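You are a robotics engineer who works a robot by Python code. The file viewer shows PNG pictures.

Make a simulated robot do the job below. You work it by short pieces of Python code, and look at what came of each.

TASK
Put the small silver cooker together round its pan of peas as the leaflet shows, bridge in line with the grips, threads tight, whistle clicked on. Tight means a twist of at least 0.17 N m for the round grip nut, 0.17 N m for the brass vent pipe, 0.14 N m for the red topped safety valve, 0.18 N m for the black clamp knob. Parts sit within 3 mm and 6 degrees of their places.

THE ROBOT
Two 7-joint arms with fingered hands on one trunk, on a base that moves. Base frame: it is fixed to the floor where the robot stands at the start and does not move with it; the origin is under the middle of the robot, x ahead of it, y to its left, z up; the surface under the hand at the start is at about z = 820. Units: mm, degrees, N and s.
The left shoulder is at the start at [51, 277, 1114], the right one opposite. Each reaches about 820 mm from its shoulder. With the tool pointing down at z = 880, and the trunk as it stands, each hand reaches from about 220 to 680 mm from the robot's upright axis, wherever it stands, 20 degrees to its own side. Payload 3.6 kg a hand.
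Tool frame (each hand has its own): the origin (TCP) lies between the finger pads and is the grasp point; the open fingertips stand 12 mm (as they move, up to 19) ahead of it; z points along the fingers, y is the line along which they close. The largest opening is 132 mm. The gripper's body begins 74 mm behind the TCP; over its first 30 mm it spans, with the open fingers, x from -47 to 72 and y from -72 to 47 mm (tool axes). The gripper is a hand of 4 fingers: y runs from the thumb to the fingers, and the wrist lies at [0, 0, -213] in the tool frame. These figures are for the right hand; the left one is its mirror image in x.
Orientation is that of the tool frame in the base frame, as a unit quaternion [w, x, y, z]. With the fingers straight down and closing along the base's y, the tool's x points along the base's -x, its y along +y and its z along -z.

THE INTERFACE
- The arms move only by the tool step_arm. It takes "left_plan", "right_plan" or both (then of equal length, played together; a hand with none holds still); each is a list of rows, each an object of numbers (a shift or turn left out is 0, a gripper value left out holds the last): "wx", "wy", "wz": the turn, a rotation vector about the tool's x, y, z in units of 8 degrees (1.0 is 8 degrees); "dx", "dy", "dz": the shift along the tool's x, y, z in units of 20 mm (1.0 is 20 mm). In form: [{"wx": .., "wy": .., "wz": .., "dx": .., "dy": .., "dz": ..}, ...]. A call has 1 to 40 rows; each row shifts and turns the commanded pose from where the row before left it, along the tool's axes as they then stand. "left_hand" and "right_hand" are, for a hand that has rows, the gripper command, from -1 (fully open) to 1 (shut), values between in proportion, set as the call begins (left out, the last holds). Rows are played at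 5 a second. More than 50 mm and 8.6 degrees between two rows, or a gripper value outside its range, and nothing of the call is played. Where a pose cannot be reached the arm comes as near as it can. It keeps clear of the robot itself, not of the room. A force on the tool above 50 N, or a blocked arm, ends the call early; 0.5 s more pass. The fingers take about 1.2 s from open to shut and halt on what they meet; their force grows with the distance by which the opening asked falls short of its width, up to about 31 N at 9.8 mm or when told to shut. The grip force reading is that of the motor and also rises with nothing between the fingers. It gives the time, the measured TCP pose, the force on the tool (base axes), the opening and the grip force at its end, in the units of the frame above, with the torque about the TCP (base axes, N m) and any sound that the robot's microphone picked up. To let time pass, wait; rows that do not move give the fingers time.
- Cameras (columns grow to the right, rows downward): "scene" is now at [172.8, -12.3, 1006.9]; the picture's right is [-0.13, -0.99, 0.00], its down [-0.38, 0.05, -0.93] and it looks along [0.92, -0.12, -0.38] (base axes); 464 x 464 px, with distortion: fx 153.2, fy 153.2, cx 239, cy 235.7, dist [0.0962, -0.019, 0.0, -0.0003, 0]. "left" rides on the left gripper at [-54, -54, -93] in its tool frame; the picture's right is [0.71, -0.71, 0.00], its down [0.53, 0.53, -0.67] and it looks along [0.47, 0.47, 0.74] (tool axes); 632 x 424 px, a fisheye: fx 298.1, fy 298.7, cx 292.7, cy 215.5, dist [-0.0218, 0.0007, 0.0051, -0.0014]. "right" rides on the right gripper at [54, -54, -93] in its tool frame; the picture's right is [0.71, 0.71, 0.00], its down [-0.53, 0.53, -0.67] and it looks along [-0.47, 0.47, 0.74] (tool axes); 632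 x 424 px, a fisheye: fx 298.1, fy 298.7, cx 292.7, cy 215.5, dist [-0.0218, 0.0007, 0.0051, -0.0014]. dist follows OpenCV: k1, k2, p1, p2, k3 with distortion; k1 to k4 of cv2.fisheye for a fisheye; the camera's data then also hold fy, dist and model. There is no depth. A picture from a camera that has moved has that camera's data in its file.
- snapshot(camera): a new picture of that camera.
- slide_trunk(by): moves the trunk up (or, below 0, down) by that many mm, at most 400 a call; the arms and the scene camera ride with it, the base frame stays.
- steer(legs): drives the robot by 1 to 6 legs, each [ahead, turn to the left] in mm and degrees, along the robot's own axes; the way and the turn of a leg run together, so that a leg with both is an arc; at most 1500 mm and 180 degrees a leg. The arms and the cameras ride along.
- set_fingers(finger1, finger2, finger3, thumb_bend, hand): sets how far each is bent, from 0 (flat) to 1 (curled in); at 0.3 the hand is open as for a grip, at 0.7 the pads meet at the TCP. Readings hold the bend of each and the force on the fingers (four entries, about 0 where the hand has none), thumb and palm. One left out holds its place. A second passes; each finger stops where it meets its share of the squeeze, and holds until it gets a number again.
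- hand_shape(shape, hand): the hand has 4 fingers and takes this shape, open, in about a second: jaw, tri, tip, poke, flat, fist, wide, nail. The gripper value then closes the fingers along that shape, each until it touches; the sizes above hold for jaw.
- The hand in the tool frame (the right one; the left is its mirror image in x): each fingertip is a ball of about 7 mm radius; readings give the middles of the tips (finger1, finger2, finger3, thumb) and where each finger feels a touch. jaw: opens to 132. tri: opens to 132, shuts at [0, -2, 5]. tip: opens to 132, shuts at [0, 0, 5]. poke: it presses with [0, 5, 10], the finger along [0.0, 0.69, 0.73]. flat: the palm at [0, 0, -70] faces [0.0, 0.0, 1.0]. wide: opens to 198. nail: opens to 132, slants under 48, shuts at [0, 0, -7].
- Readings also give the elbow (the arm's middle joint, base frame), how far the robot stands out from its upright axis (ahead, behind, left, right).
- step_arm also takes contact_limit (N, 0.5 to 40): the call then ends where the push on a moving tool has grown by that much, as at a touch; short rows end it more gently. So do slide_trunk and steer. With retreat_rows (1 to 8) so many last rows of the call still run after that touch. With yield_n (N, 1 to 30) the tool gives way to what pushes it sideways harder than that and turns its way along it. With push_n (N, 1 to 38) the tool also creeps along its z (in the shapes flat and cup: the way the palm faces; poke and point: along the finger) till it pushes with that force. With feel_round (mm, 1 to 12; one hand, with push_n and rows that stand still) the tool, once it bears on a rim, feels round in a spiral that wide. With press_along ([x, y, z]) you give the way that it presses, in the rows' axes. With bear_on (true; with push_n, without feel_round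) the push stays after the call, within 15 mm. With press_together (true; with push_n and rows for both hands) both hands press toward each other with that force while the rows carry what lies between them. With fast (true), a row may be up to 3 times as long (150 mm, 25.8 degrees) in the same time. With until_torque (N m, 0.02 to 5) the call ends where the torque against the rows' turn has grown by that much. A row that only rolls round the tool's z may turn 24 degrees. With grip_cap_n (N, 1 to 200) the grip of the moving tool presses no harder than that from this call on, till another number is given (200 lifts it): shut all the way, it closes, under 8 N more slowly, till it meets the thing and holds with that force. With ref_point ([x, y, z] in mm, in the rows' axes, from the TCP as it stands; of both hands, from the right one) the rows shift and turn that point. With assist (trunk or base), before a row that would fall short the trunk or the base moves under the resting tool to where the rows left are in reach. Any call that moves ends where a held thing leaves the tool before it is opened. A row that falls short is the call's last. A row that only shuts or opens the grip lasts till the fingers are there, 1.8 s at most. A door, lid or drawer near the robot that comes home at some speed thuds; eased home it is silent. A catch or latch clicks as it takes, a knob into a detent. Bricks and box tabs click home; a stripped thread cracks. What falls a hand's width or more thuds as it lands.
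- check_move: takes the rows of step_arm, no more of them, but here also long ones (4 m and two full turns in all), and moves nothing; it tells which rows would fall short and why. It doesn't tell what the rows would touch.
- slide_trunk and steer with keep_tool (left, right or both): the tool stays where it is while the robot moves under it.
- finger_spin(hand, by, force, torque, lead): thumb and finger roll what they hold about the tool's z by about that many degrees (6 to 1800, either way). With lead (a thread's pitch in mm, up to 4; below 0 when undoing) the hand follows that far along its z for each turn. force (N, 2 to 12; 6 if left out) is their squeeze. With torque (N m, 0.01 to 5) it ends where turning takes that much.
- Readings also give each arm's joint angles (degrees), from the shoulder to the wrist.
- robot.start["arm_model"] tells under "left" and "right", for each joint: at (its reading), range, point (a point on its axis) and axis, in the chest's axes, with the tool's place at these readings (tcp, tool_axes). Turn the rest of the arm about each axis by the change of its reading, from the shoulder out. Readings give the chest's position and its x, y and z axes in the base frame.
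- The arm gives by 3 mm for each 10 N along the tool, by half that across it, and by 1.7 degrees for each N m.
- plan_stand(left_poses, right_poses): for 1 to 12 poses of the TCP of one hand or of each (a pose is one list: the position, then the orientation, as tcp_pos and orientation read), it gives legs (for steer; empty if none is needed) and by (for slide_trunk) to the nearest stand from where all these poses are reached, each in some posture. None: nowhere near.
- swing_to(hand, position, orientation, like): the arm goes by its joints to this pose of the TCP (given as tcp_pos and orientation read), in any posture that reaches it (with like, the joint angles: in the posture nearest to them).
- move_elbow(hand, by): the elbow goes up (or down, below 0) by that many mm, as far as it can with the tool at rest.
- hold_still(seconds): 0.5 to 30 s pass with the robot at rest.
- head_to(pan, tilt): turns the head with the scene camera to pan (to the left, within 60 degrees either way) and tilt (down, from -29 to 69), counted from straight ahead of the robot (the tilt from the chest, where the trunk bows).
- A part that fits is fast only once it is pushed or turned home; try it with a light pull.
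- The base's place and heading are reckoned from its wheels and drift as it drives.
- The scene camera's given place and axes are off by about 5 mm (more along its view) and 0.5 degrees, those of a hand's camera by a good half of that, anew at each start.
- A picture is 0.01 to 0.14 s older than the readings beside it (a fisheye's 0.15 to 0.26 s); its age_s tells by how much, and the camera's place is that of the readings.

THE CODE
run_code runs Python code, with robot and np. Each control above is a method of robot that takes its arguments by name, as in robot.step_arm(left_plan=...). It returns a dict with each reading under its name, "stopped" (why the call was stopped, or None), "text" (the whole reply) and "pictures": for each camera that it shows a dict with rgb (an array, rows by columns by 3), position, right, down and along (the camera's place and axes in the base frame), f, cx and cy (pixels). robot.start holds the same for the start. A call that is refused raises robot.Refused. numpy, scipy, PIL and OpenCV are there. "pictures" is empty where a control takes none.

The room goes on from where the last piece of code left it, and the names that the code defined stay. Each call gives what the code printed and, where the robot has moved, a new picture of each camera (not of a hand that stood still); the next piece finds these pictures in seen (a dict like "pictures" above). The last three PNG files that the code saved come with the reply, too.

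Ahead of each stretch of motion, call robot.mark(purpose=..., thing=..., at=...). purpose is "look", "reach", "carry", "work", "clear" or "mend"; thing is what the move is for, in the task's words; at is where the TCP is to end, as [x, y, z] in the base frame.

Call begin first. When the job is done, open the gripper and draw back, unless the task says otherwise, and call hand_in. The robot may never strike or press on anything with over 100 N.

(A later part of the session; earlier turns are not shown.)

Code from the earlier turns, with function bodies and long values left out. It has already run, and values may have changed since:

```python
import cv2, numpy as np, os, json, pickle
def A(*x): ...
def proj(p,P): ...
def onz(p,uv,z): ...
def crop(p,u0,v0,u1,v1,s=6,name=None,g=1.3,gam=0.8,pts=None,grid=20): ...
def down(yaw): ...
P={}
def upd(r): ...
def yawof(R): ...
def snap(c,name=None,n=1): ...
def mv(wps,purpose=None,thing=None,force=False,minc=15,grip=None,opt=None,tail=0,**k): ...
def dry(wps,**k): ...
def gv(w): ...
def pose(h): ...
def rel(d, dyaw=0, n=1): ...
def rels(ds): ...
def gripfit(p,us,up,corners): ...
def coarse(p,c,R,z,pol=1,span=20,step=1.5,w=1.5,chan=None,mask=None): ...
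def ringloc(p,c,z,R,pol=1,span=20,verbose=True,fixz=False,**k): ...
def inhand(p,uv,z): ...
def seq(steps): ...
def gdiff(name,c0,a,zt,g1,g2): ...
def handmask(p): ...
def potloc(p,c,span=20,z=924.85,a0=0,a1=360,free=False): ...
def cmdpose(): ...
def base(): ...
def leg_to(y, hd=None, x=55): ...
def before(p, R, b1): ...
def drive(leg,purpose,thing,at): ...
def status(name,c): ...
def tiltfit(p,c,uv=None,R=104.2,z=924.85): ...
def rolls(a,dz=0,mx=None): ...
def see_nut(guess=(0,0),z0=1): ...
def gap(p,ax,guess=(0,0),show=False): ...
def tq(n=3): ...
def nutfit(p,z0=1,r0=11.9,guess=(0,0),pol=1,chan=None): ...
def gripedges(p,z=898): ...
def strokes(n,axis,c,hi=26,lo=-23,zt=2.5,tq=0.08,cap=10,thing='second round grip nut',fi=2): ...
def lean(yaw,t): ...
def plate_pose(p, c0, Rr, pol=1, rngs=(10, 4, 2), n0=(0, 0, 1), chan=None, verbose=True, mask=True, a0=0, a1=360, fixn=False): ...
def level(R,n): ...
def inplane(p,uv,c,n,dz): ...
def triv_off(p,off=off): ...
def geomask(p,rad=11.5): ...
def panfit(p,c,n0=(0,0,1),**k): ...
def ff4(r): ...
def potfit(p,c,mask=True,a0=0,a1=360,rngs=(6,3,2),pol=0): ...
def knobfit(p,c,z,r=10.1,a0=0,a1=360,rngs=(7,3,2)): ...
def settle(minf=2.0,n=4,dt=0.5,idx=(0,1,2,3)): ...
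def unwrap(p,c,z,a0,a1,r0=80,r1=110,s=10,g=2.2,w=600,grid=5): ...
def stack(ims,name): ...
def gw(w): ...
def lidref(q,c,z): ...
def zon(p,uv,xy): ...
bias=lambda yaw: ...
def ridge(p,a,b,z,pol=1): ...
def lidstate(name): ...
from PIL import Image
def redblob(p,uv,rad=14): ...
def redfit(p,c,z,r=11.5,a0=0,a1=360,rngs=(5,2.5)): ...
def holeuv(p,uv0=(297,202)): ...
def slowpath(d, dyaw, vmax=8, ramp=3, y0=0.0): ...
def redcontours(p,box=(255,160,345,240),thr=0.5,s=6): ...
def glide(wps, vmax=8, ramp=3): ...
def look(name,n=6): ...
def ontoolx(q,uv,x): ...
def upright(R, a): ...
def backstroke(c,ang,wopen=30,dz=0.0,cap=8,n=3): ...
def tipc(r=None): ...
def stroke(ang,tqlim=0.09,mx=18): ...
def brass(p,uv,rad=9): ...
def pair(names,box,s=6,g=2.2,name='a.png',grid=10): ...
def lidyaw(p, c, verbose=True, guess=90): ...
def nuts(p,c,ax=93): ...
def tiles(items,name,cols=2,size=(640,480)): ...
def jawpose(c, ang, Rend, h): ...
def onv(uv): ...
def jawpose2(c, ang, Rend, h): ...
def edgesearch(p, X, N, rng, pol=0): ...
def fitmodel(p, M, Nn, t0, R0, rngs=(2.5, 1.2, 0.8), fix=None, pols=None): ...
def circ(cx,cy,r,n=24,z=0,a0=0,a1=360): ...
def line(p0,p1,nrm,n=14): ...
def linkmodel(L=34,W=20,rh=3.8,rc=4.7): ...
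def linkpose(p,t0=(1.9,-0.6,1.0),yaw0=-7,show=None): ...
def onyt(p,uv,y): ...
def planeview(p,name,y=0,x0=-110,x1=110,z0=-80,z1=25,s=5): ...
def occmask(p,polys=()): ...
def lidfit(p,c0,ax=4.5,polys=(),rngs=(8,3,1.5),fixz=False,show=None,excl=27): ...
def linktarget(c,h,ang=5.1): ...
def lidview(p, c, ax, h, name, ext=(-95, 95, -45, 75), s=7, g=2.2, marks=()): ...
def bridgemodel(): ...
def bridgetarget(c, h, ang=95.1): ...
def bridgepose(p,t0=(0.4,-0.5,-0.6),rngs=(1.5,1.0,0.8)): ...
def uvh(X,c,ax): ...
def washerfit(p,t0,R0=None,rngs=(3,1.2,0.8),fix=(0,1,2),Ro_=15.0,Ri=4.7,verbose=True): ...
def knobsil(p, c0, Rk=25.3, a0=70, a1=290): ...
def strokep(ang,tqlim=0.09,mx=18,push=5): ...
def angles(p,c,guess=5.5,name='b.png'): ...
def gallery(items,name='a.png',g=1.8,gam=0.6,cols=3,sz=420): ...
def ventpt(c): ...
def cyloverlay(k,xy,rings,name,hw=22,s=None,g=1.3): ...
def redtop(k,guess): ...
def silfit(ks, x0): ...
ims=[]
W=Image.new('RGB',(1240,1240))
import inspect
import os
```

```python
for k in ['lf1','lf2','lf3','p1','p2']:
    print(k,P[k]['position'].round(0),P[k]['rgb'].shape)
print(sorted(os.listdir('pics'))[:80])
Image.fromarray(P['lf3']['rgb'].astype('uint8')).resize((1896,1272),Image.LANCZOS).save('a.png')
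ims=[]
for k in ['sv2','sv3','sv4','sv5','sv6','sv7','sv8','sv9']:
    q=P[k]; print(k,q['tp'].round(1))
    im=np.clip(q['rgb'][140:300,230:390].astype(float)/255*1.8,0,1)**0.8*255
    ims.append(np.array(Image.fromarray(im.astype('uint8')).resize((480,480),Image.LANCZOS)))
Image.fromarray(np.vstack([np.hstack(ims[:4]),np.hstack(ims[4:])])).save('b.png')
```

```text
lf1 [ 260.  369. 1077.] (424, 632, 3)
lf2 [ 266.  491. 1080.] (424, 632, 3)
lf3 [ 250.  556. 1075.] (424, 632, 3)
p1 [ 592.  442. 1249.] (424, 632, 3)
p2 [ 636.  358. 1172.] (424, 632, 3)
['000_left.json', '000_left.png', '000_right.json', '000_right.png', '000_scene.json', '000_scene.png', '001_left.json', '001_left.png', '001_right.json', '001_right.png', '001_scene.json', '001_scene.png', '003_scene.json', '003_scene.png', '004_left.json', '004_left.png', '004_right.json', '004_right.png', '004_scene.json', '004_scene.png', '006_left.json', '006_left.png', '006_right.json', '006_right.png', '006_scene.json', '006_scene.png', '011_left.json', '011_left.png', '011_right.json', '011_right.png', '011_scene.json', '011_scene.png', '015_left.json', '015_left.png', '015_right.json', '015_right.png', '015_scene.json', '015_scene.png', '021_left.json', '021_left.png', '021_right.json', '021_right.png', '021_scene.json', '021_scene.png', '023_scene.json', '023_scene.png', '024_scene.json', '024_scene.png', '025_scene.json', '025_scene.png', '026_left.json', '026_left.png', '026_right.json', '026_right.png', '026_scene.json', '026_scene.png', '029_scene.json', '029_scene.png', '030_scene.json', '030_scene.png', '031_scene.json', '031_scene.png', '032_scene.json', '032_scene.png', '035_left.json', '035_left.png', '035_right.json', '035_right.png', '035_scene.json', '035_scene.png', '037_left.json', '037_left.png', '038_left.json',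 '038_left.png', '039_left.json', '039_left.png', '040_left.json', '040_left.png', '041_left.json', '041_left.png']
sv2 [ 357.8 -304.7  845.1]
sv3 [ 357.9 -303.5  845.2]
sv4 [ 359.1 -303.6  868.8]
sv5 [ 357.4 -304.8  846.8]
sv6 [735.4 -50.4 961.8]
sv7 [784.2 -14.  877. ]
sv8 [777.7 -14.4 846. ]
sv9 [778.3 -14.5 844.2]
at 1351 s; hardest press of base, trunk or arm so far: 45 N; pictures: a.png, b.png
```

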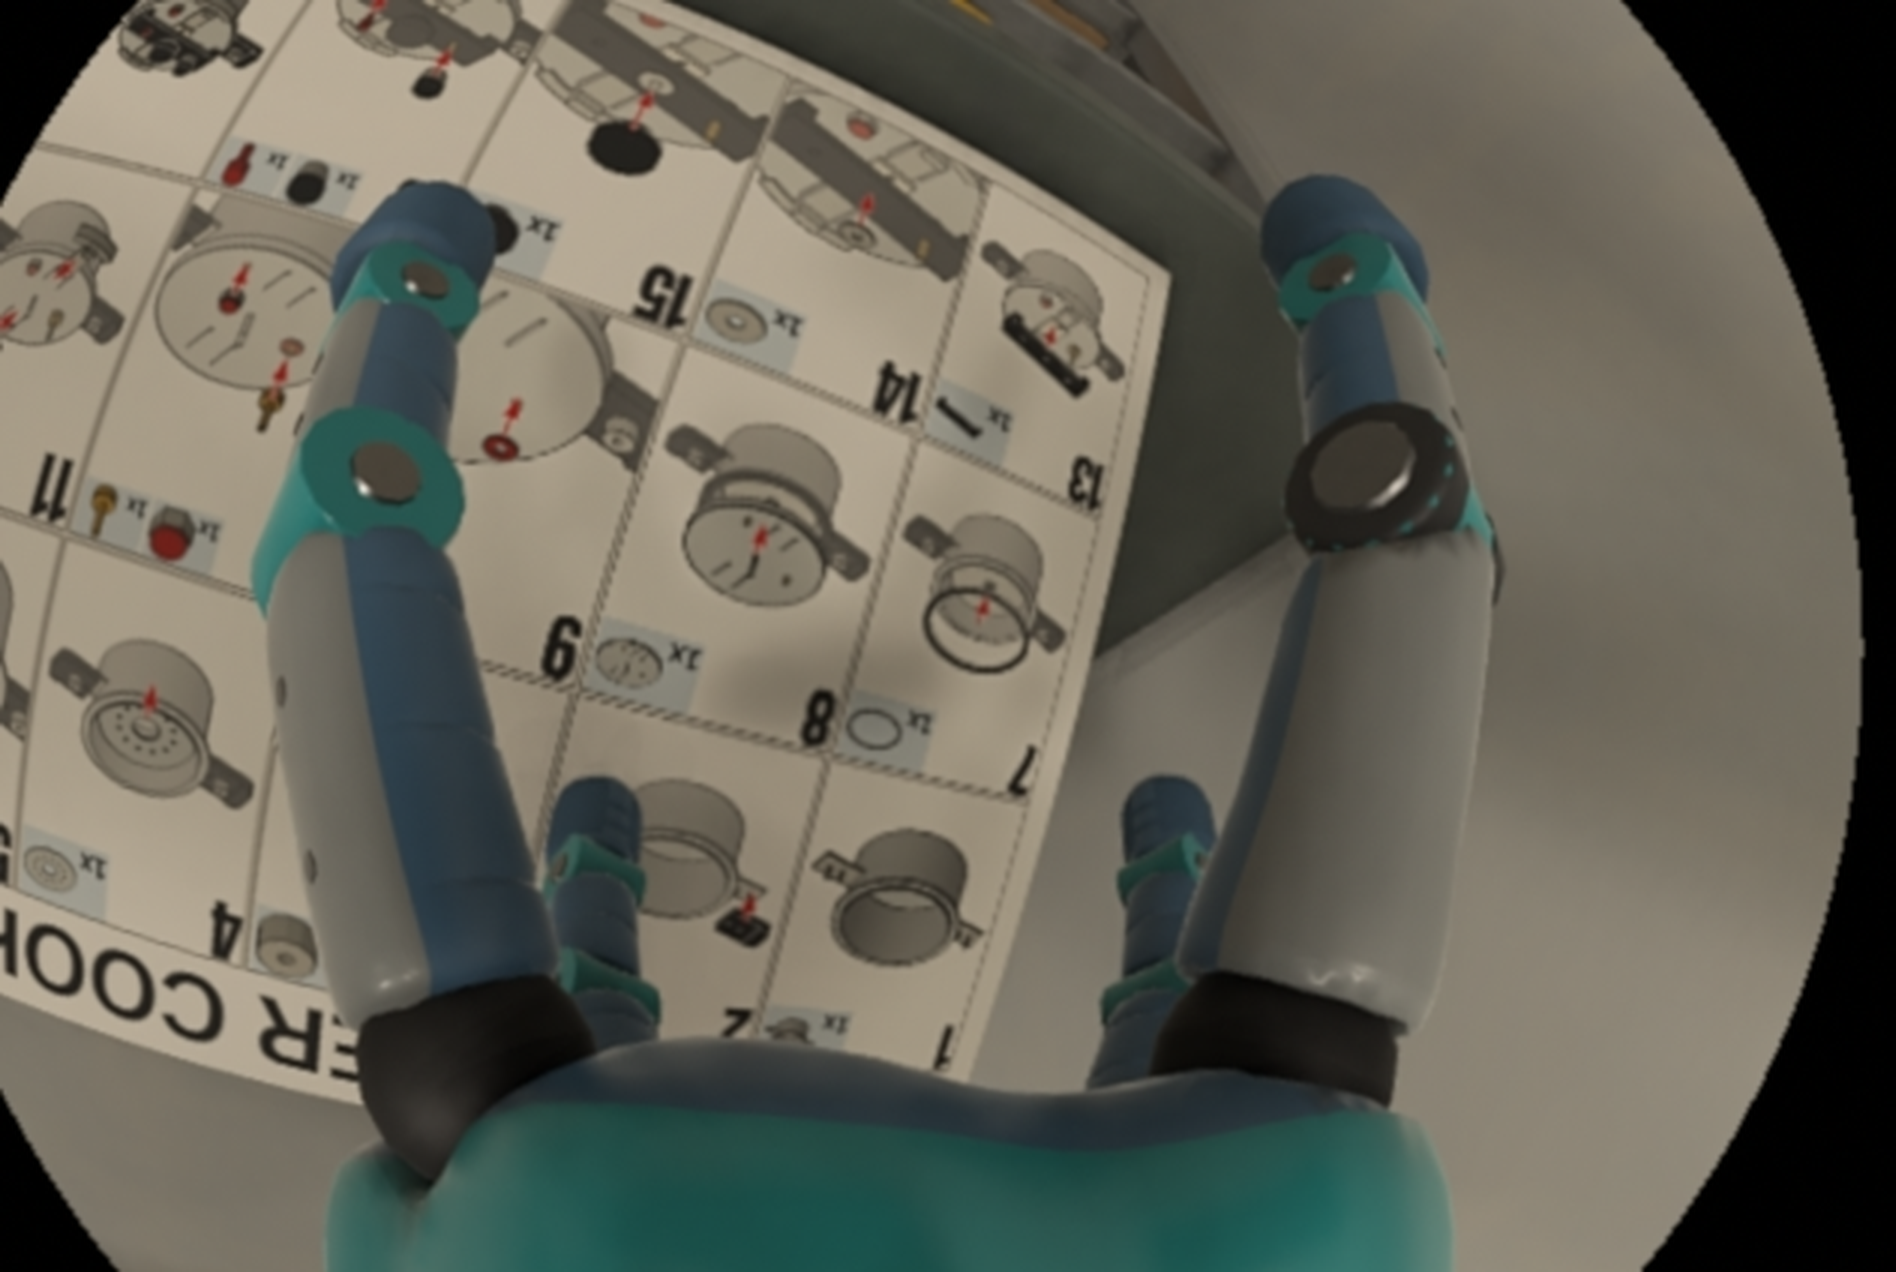

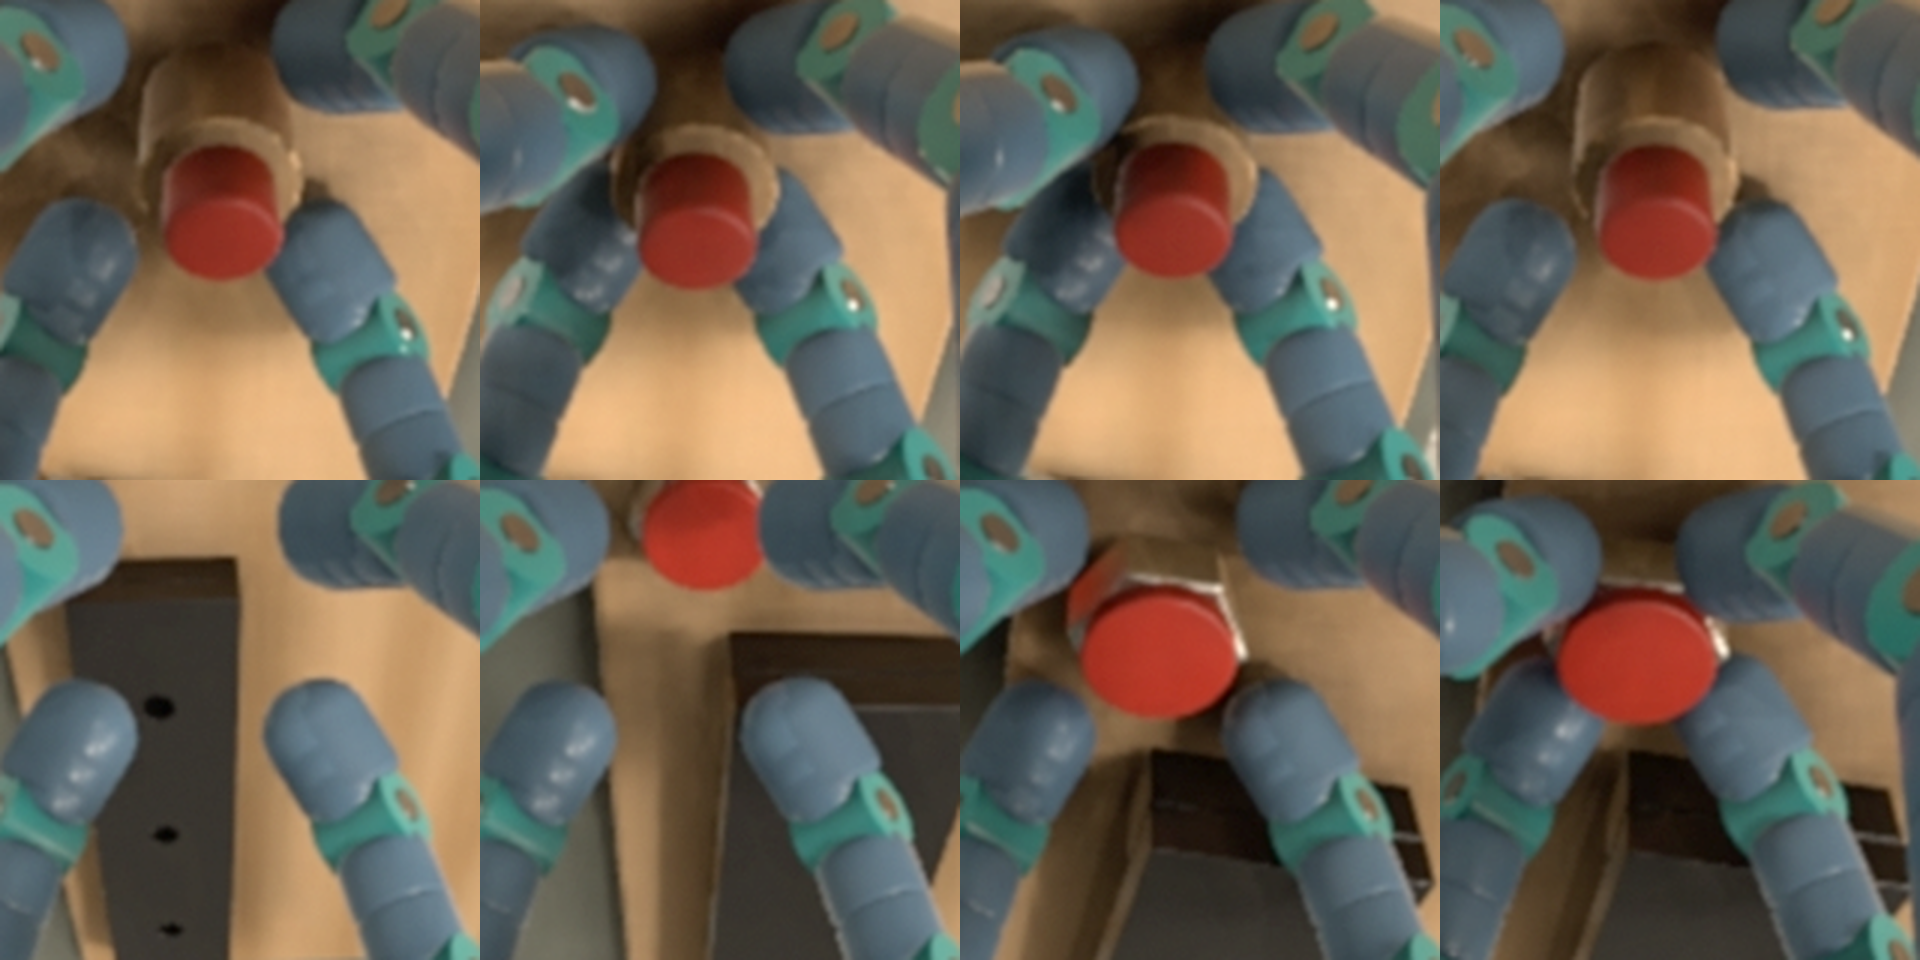

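```python
from scipy.optimize import least_squares
q=P['sv2']
crop(q,270,150,340,245,s=14,name='a.png',g=1.8,grid=10)
q=P['sv1']
crop(q,275,112,330,180,s=18,name='b.png',g=1.8,grid=10)
for k in ['lf1','lf2']:
    pass
Image.fromarray(P['lf2']['rgb'].astype('uint8')).rotate(180).resize((1896,1272),Image.LANCZOS).save('c.png')
```

```text
at 1351 s; hardest press of base, trunk or arm so far: 45 N; pictures: a.png, b.png, c.png
```

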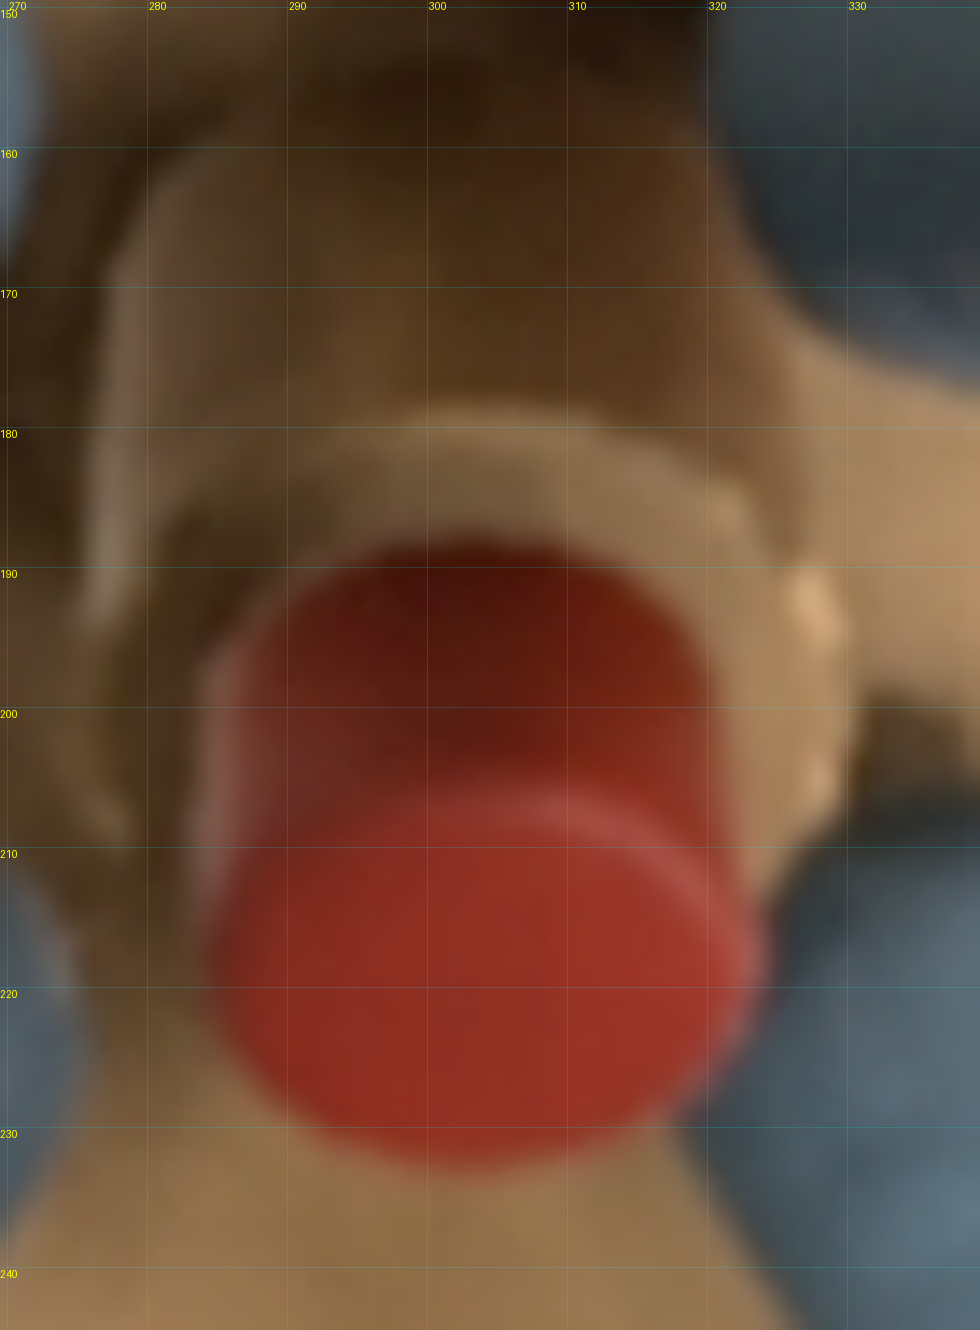

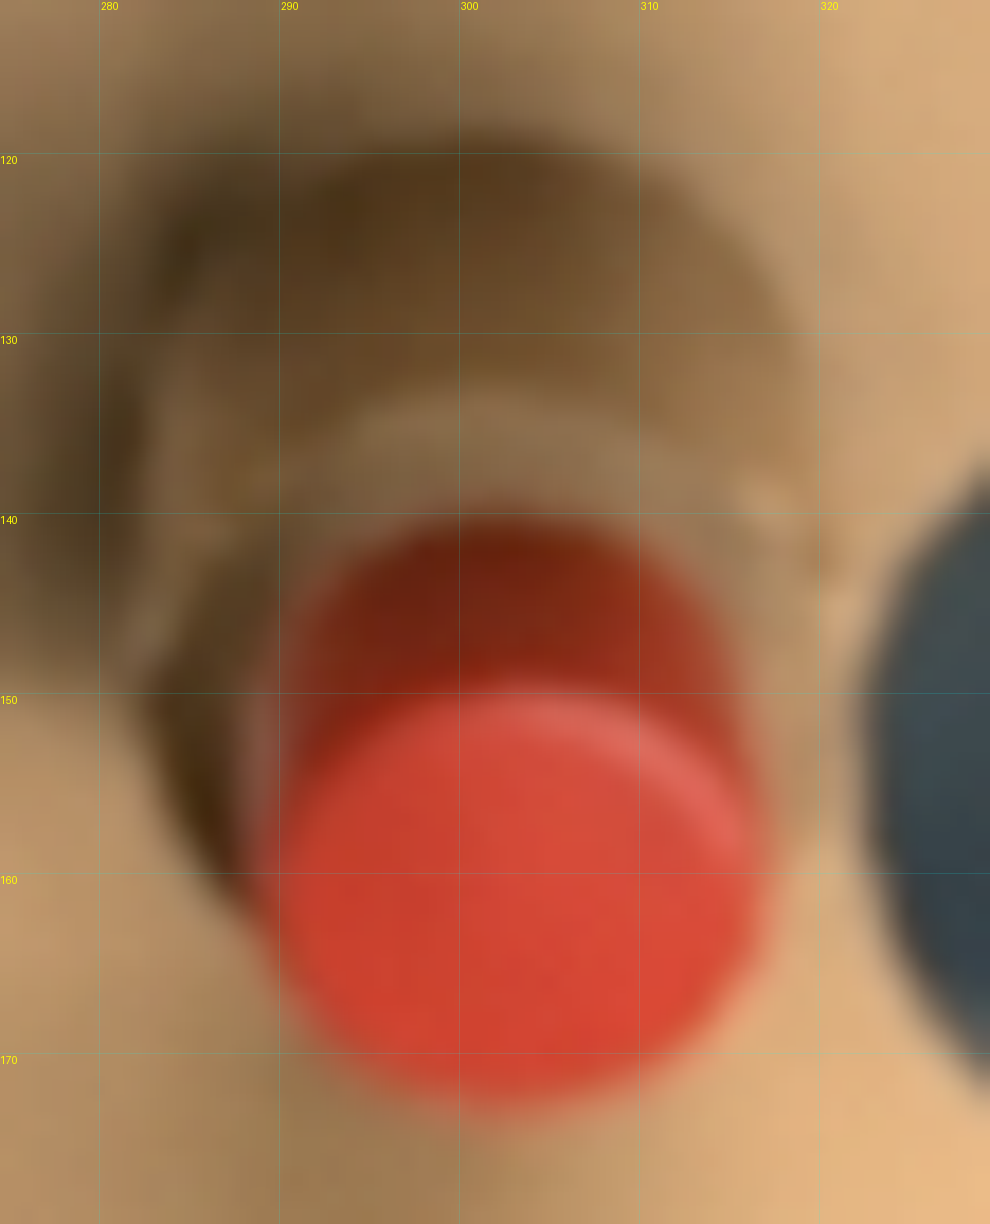

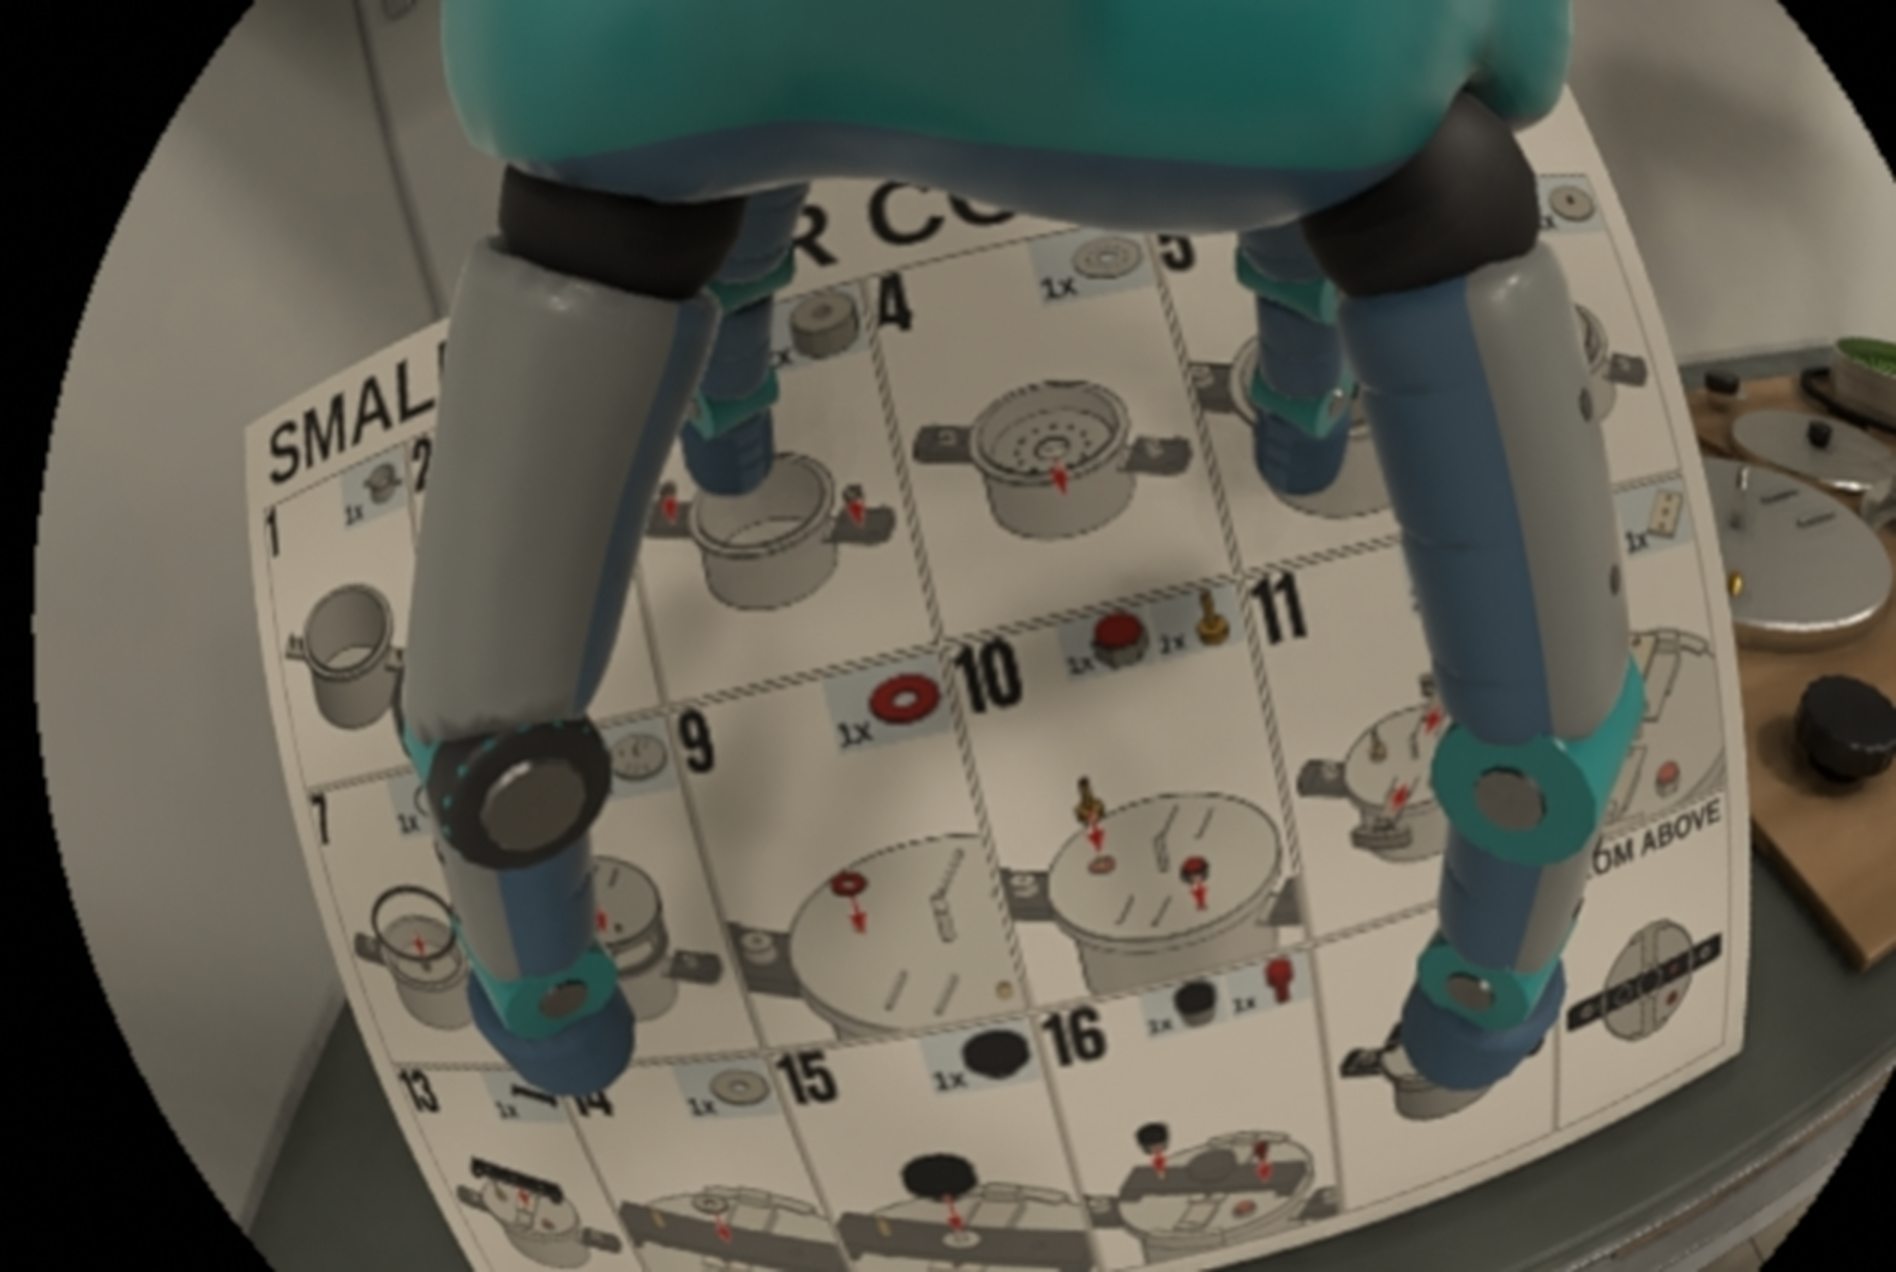

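```python
t=np.radians(np.arange(0,360,2))
def ext(q,x,y,z,r):
    uv=proj(q,np.c_[x+r*np.cos(t),y+r*np.sin(t),0*t+z]); return uv[:,0].min(),uv[:,0].max(),uv[:,1].min(),uv[:,1].max()
obs={'sv2':(283.0,324.0,205.0,233.0,187.2,178.0,274.5,329.8),'sv1':(288.0,317.0,149.0,173.2,138.8,132.5,281.3,321.3)}
def f(x):
    e=[]
    for k,o in obs.items():
        a=ext(P[k],x[0],x[1],x[2],x[3]); b=ext(P[k],x[0],x[1],x[4],x[3]); h=ext(P[k],x[0],x[1],x[4],x[5])
        e+=[a[0]-o[0],a[1]-o[1],a[2]-o[2],a[3]-o[3],b[2]-o[4],h[2]-o[5],h[0]-o[6],h[1]-o[7]]
    return A(e)
s=least_squares(f,[358,-305,860,7,849,11]); print(s.x.round(2),s.fun.round(1))
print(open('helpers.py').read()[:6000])
```

```text
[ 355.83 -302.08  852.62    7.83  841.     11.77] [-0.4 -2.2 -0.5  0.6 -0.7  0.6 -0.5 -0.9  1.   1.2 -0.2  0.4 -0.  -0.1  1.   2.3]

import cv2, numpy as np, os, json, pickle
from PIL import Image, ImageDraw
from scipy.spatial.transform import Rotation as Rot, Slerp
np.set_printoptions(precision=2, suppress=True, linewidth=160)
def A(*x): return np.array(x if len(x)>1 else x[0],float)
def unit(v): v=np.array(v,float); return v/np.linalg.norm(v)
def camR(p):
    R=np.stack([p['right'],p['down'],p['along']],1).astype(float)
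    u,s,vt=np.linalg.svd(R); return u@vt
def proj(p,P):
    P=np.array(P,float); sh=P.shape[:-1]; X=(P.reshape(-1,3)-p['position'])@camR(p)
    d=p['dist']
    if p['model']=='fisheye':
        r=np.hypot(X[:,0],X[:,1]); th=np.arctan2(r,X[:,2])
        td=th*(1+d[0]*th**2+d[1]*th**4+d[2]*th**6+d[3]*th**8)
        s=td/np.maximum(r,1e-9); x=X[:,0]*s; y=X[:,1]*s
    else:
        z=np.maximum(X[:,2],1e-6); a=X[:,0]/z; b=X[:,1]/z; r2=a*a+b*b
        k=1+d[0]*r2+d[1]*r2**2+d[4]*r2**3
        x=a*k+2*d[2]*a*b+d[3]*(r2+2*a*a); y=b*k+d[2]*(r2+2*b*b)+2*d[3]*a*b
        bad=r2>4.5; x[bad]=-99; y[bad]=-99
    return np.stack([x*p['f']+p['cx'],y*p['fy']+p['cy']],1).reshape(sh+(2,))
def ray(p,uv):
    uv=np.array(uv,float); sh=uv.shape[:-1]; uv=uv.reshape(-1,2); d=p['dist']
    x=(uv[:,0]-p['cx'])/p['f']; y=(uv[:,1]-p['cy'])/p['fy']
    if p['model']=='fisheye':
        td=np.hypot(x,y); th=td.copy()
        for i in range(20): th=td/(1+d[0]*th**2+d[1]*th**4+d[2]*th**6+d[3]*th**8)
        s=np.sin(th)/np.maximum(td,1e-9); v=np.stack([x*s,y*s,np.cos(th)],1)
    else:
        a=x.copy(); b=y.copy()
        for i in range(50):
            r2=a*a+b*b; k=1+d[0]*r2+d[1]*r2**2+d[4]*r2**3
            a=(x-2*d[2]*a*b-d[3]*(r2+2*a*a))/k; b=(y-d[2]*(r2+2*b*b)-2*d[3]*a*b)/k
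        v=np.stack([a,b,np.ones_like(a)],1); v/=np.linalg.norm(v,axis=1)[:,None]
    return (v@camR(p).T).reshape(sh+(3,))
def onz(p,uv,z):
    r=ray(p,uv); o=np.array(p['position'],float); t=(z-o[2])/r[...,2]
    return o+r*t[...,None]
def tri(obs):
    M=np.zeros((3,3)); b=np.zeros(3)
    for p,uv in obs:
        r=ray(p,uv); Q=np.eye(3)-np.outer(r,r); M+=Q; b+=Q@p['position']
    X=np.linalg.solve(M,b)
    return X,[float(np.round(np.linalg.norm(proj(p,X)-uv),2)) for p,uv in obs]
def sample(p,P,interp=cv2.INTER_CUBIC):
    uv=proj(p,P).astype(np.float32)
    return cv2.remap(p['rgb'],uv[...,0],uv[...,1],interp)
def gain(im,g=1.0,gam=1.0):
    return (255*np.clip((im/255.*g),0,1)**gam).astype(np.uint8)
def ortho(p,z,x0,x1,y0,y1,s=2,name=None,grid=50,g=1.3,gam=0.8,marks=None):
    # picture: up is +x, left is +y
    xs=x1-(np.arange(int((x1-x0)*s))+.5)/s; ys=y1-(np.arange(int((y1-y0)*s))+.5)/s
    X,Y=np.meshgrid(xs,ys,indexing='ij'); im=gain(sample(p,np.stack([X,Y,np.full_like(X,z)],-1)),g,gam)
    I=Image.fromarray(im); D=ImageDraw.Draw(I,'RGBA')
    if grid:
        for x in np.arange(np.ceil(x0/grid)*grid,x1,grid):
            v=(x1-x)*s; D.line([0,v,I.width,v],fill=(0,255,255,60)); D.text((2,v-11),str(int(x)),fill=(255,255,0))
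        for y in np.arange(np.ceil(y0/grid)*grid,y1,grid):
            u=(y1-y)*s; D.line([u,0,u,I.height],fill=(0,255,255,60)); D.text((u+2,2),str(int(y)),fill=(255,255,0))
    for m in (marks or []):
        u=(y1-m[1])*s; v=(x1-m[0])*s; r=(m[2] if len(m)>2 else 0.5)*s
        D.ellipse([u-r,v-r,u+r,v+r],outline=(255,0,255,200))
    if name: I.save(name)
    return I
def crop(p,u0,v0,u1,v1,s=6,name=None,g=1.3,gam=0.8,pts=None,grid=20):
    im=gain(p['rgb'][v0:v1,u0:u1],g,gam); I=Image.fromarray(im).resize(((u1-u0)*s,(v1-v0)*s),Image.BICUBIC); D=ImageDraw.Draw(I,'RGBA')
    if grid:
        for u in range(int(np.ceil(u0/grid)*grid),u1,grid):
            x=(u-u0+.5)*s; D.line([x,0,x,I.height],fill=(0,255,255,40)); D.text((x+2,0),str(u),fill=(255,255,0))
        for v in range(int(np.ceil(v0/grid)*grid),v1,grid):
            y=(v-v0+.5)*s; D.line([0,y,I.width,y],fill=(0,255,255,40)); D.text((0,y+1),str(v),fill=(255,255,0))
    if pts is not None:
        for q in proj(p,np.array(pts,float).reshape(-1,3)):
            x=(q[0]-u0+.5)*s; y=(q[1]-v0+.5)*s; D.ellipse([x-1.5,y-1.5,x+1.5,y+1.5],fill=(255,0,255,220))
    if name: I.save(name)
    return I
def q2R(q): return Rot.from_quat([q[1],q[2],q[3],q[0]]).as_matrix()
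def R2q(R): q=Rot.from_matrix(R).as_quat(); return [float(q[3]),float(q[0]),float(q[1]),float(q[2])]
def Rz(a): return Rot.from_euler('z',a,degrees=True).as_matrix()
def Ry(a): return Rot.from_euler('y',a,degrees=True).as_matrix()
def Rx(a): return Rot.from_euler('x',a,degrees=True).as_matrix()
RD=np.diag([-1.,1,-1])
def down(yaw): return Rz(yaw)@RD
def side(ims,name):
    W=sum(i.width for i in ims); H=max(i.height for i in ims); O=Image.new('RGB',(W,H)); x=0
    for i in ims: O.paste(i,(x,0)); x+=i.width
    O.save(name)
at 1351 s; hardest press of base, trunk or arm so far: 45 N; pictures: none, as the robot has not moved
```

```python
obs={'sv2':(283.2,324.5,205.5,233.5,187.7,178.3,274.5,330.3,154.5),'sv1':(288.5,317.5,149.5,173.7,139.3,133,281.8,321.8,118.5)}
for ks in (['sv2'],['sv1']):
  def f(x):
    e=[]
    for k in ks:
        o=obs[k]
        a=ext(P[k],x[0],x[1],x[2],x[3]); b=ext(P[k],x[0],x[1],x[4],x[3]); h=ext(P[k],x[0],x[1],x[4],x[5]); h0=ext(P[k],x[0],x[1],829,x[5])
        e+=[a[0]-o[0],a[1]-o[1],a[2]-o[2],a[3]-o[3],b[2]-o[4],h[2]-o[5],h[0]-o[6],h[1]-o[7],h0[2]-o[8]]
    return A(e)
  s=least_squares(f,[358,-305,860,7,849,11]); print(ks,s.x.round(2),s.fun.round(1))
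# gripped holder (sv3): centre must be at the finger centre
print(P['sv3']['tp'],P['sv3']['position'],P['sv2']['position'],P['sv5']['position'])
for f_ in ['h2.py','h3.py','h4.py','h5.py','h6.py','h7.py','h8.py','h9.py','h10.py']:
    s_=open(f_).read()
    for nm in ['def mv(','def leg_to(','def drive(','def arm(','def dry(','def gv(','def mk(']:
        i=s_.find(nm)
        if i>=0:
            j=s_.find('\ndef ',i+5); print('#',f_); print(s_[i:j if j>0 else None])
```

```text
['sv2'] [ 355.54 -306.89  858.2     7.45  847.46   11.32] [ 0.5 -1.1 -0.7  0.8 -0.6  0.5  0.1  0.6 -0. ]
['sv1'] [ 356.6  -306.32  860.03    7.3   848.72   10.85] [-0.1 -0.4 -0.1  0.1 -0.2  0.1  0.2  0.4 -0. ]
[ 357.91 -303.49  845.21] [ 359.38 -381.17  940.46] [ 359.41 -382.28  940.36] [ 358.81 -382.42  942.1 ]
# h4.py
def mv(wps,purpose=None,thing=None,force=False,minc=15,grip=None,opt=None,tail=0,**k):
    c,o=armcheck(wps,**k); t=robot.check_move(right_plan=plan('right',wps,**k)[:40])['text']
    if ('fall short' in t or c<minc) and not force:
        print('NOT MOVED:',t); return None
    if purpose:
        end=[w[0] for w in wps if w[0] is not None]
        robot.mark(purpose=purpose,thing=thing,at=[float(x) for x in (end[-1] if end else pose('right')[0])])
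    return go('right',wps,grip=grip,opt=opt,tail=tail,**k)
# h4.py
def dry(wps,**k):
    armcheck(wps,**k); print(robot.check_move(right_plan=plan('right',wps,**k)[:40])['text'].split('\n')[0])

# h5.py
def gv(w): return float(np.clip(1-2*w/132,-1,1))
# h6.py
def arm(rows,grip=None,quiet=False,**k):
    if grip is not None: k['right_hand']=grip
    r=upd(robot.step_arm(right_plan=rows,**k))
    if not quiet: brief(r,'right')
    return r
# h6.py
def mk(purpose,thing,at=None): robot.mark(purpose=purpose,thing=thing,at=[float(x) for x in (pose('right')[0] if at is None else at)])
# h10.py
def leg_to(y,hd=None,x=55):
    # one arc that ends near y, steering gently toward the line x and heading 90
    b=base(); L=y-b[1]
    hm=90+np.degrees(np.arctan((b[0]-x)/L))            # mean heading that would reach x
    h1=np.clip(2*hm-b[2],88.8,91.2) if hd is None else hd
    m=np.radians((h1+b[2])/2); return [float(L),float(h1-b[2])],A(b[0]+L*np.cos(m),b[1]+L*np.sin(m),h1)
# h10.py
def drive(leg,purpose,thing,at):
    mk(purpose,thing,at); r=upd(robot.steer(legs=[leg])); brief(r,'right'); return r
at 1351 s; hardest press of base, trunk or arm so far: 45 N; pictures: none, as the robot has not moved
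```

```python
leg,e=leg_to(-645,x=30); print(leg,e)
r=drive(leg,'reach','small red pin',[600,-280,1031])
r=upd(robot.hold_still(seconds=0.5)); print(base(),pose('right')[0],yawof(pose('right')[1]))
p=look('pi0'); s_=snap('scene','s23')
crop(p,0,0,632,424,s=2,name='a.png',g=1.5,grid=1000,pts=[[356,-305,859]])
```

```text
[-819.5, 2.299999999999997] [  12.92 -645.     91.2 ]
t 1355.2 base [19.1, -606.2, 91.8] trunk -506.0
  right p [585.3, -210.2, 1032.2] yaw -35.9 tilt [0.  0.1] F [0.1, -0.5, -0.2] T [0.05, -0.02, 0.0] w 45.1 g 0.0 jaw
     ff [0.0, 0.1, 0.1, 0.0, 0.1, 0.0] tips [[29.4, 0.9, 4.9], [0.6, 28.0, 5.2], [-28.4, 0.1, 4.7], [0.3, -29.2, 4.3]] J [ 16  88 -11  93  89 -94  46] elb z 1226.7
[  19.1 -605.8   91.8] [ 586.3 -209.2 1030.2] -35.8911597153846
  look pi0 tcp [ 585.9 -209.9 1030.6] yaw -35.9 tilt [0.1 0.1]
at 1356 s; hardest press of base, trunk or arm so far: 45 N; pictures: scene, right, left, a.png
```

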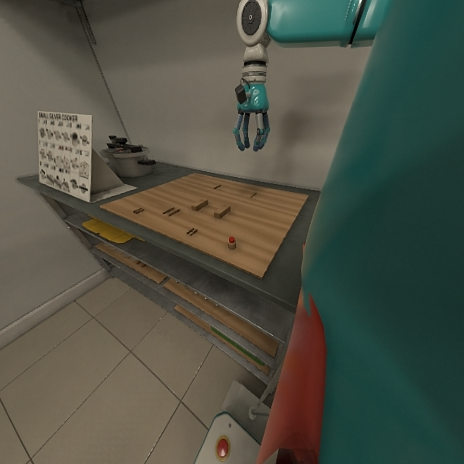

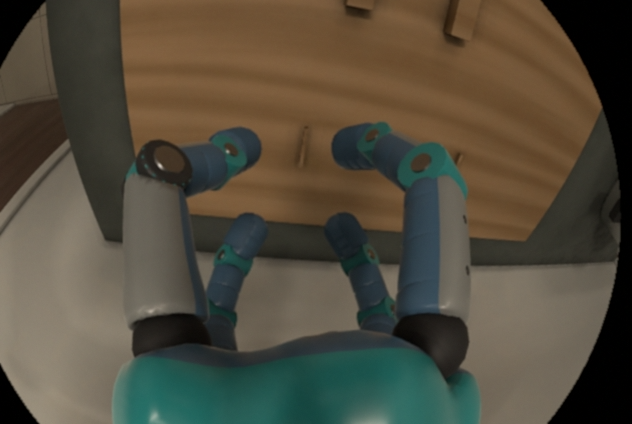

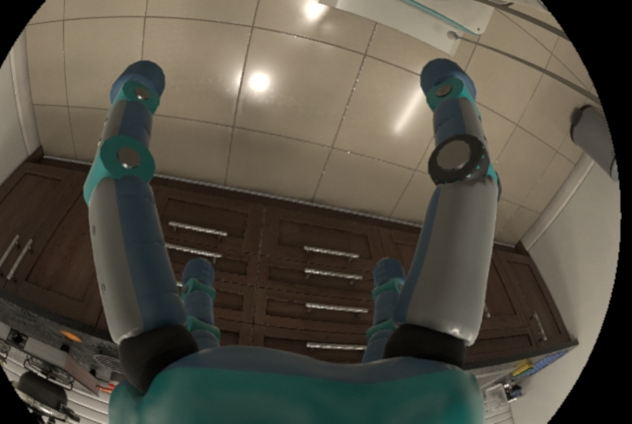

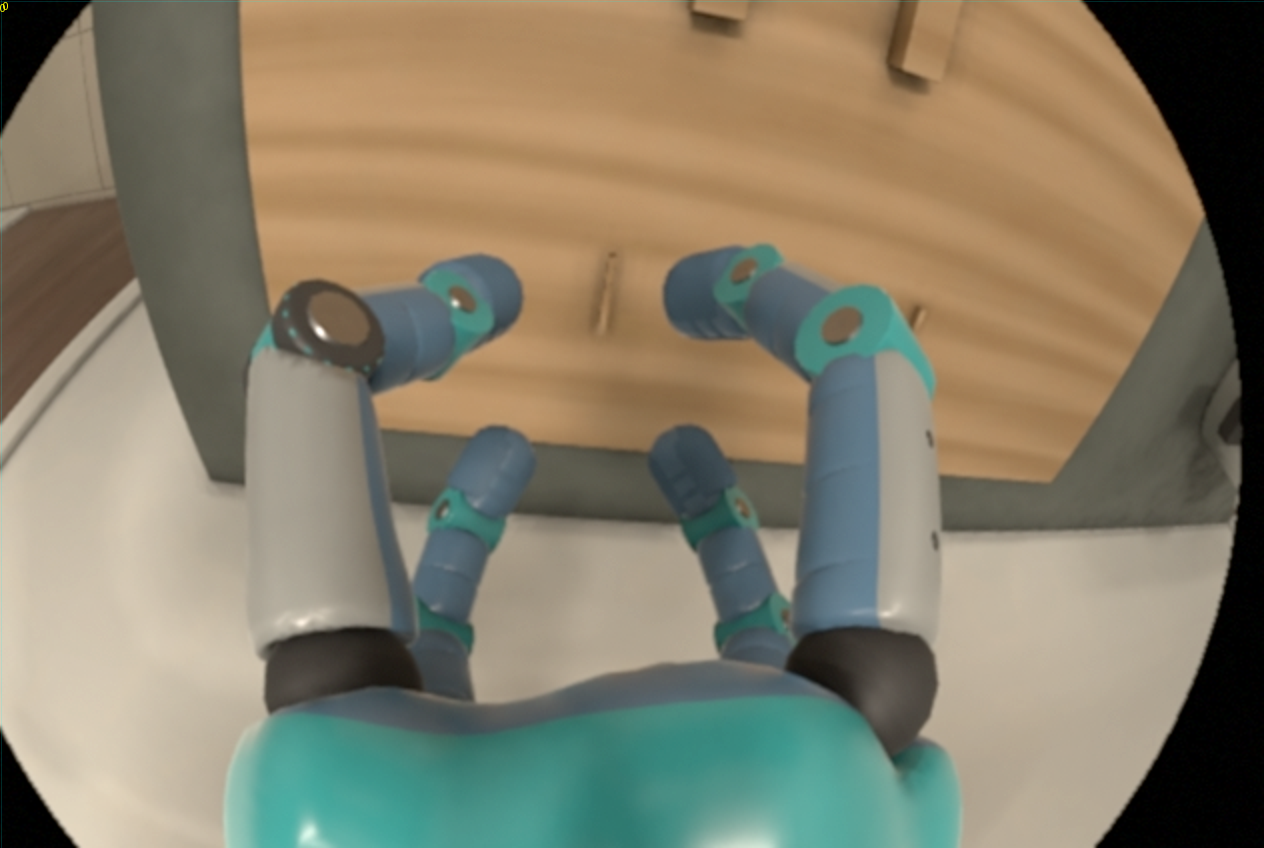

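```python
q=P['s23']; im=q['rgb'].astype(float)
m=(im[...,0]>1.8*im[...,1])&(im[...,0]>90); m[:225]=0; m[255:]=0; m[:,:215]=0; m[:,250:]=0
v,u=np.nonzero(m); print(u.mean(),v.mean(),len(u)); X=onz(q,[u.mean(),v.mean()],856); print(X)
crop(q,215,225,250,260,s=20,name='a.png',grid=5,pts=[X])
tg=A([X[0],X[1],900.])
dry([(tg,down(-39))])
```

```text
231.08 238.84 25
[ 351.43 -294.25  856.  ]
clear: shelf 192 leaflet arm 453 hand 429 | elbow z 1108..1222 end [ 575. -479. 1109.] J [ 16.  67. -31. 131.  64. -93.  95.] err 0.0
every row is in reach
at 1356 s; hardest press of base, trunk or arm so far: 45 N; pictures: scene, a.png
```

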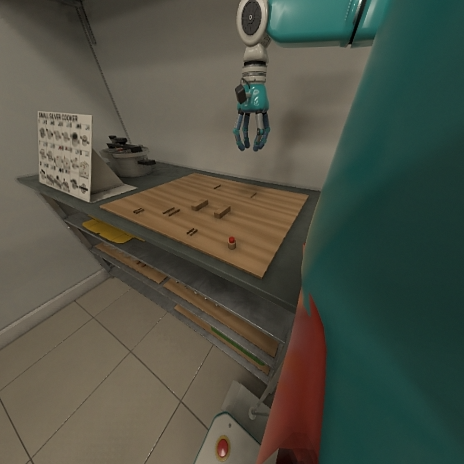

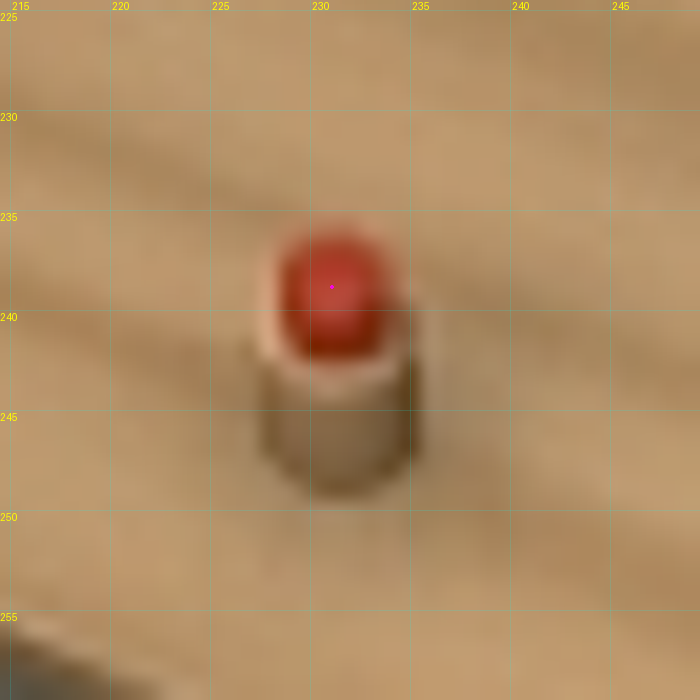

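```python
r=mv([(A([353,-294,893.]),down(-39))],'reach','small red pin',grip=gv(36),tail=2)
p=look('pi1')
def redfit(p,z=859.5,box=None):
    im=p['rgb'].astype(float); m=(im[...,0]>2.2*im[...,1])&(im[...,0]>45)
    if box: mm=np.zeros_like(m); mm[box[1]:box[3],box[0]:box[2]]=1; m&=mm
    v,u=np.nonzero(m); return u,v
u,v=redfit(p); print(u.min(),u.max(),v.min(),v.max(),len(u))
u0,v0=int(u.mean()),int(v.mean()); crop(p,u0-40,v0-50,u0+40,v0+35,s=12,name='a.png',g=1.6,grid=10)
```

```text
clear: shelf 193 leaflet arm 452 hand 429 | elbow z 1105..1222 end [ 574. -481. 1106.] J [ 15.  67. -31. 130.  63. -93.  94.] err 0.0
t 1358.0 base [19.1, -605.8, 91.8] trunk -506.0
  right p [350.7, -293.5, 894.7] yaw -38.9 tilt [0.2 0.2] F [0.4, -0.5, 0.0] T [-0.01, 0.02, -0.02] w 37.6 g 0.0 jaw
     ff [0.0, 0.0, 0.1, 0.0, 0.0, 0.1] tips [[23.7, 0.5, 5.0], [-0.3, 24.5, 5.2], [-24.8, -0.2, 5.2], [0.1, -25.4, 4.3]] J [ 15  66 -31 131  63 -94  95] elb z 1106.0
  >> left_mean force: [0.33, -0.26, -0.18]
  >> right_mean force: [-0.25, -0.34, -0.15]
  look pi1 tcp [ 350.1 -294.4  895.1] yaw -39.0 tilt [0.2 0.1]
279 309 117 150 823
at 1358 s; hardest press of base, trunk or arm so far: 45 N; pictures: scene, right, a.png
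```

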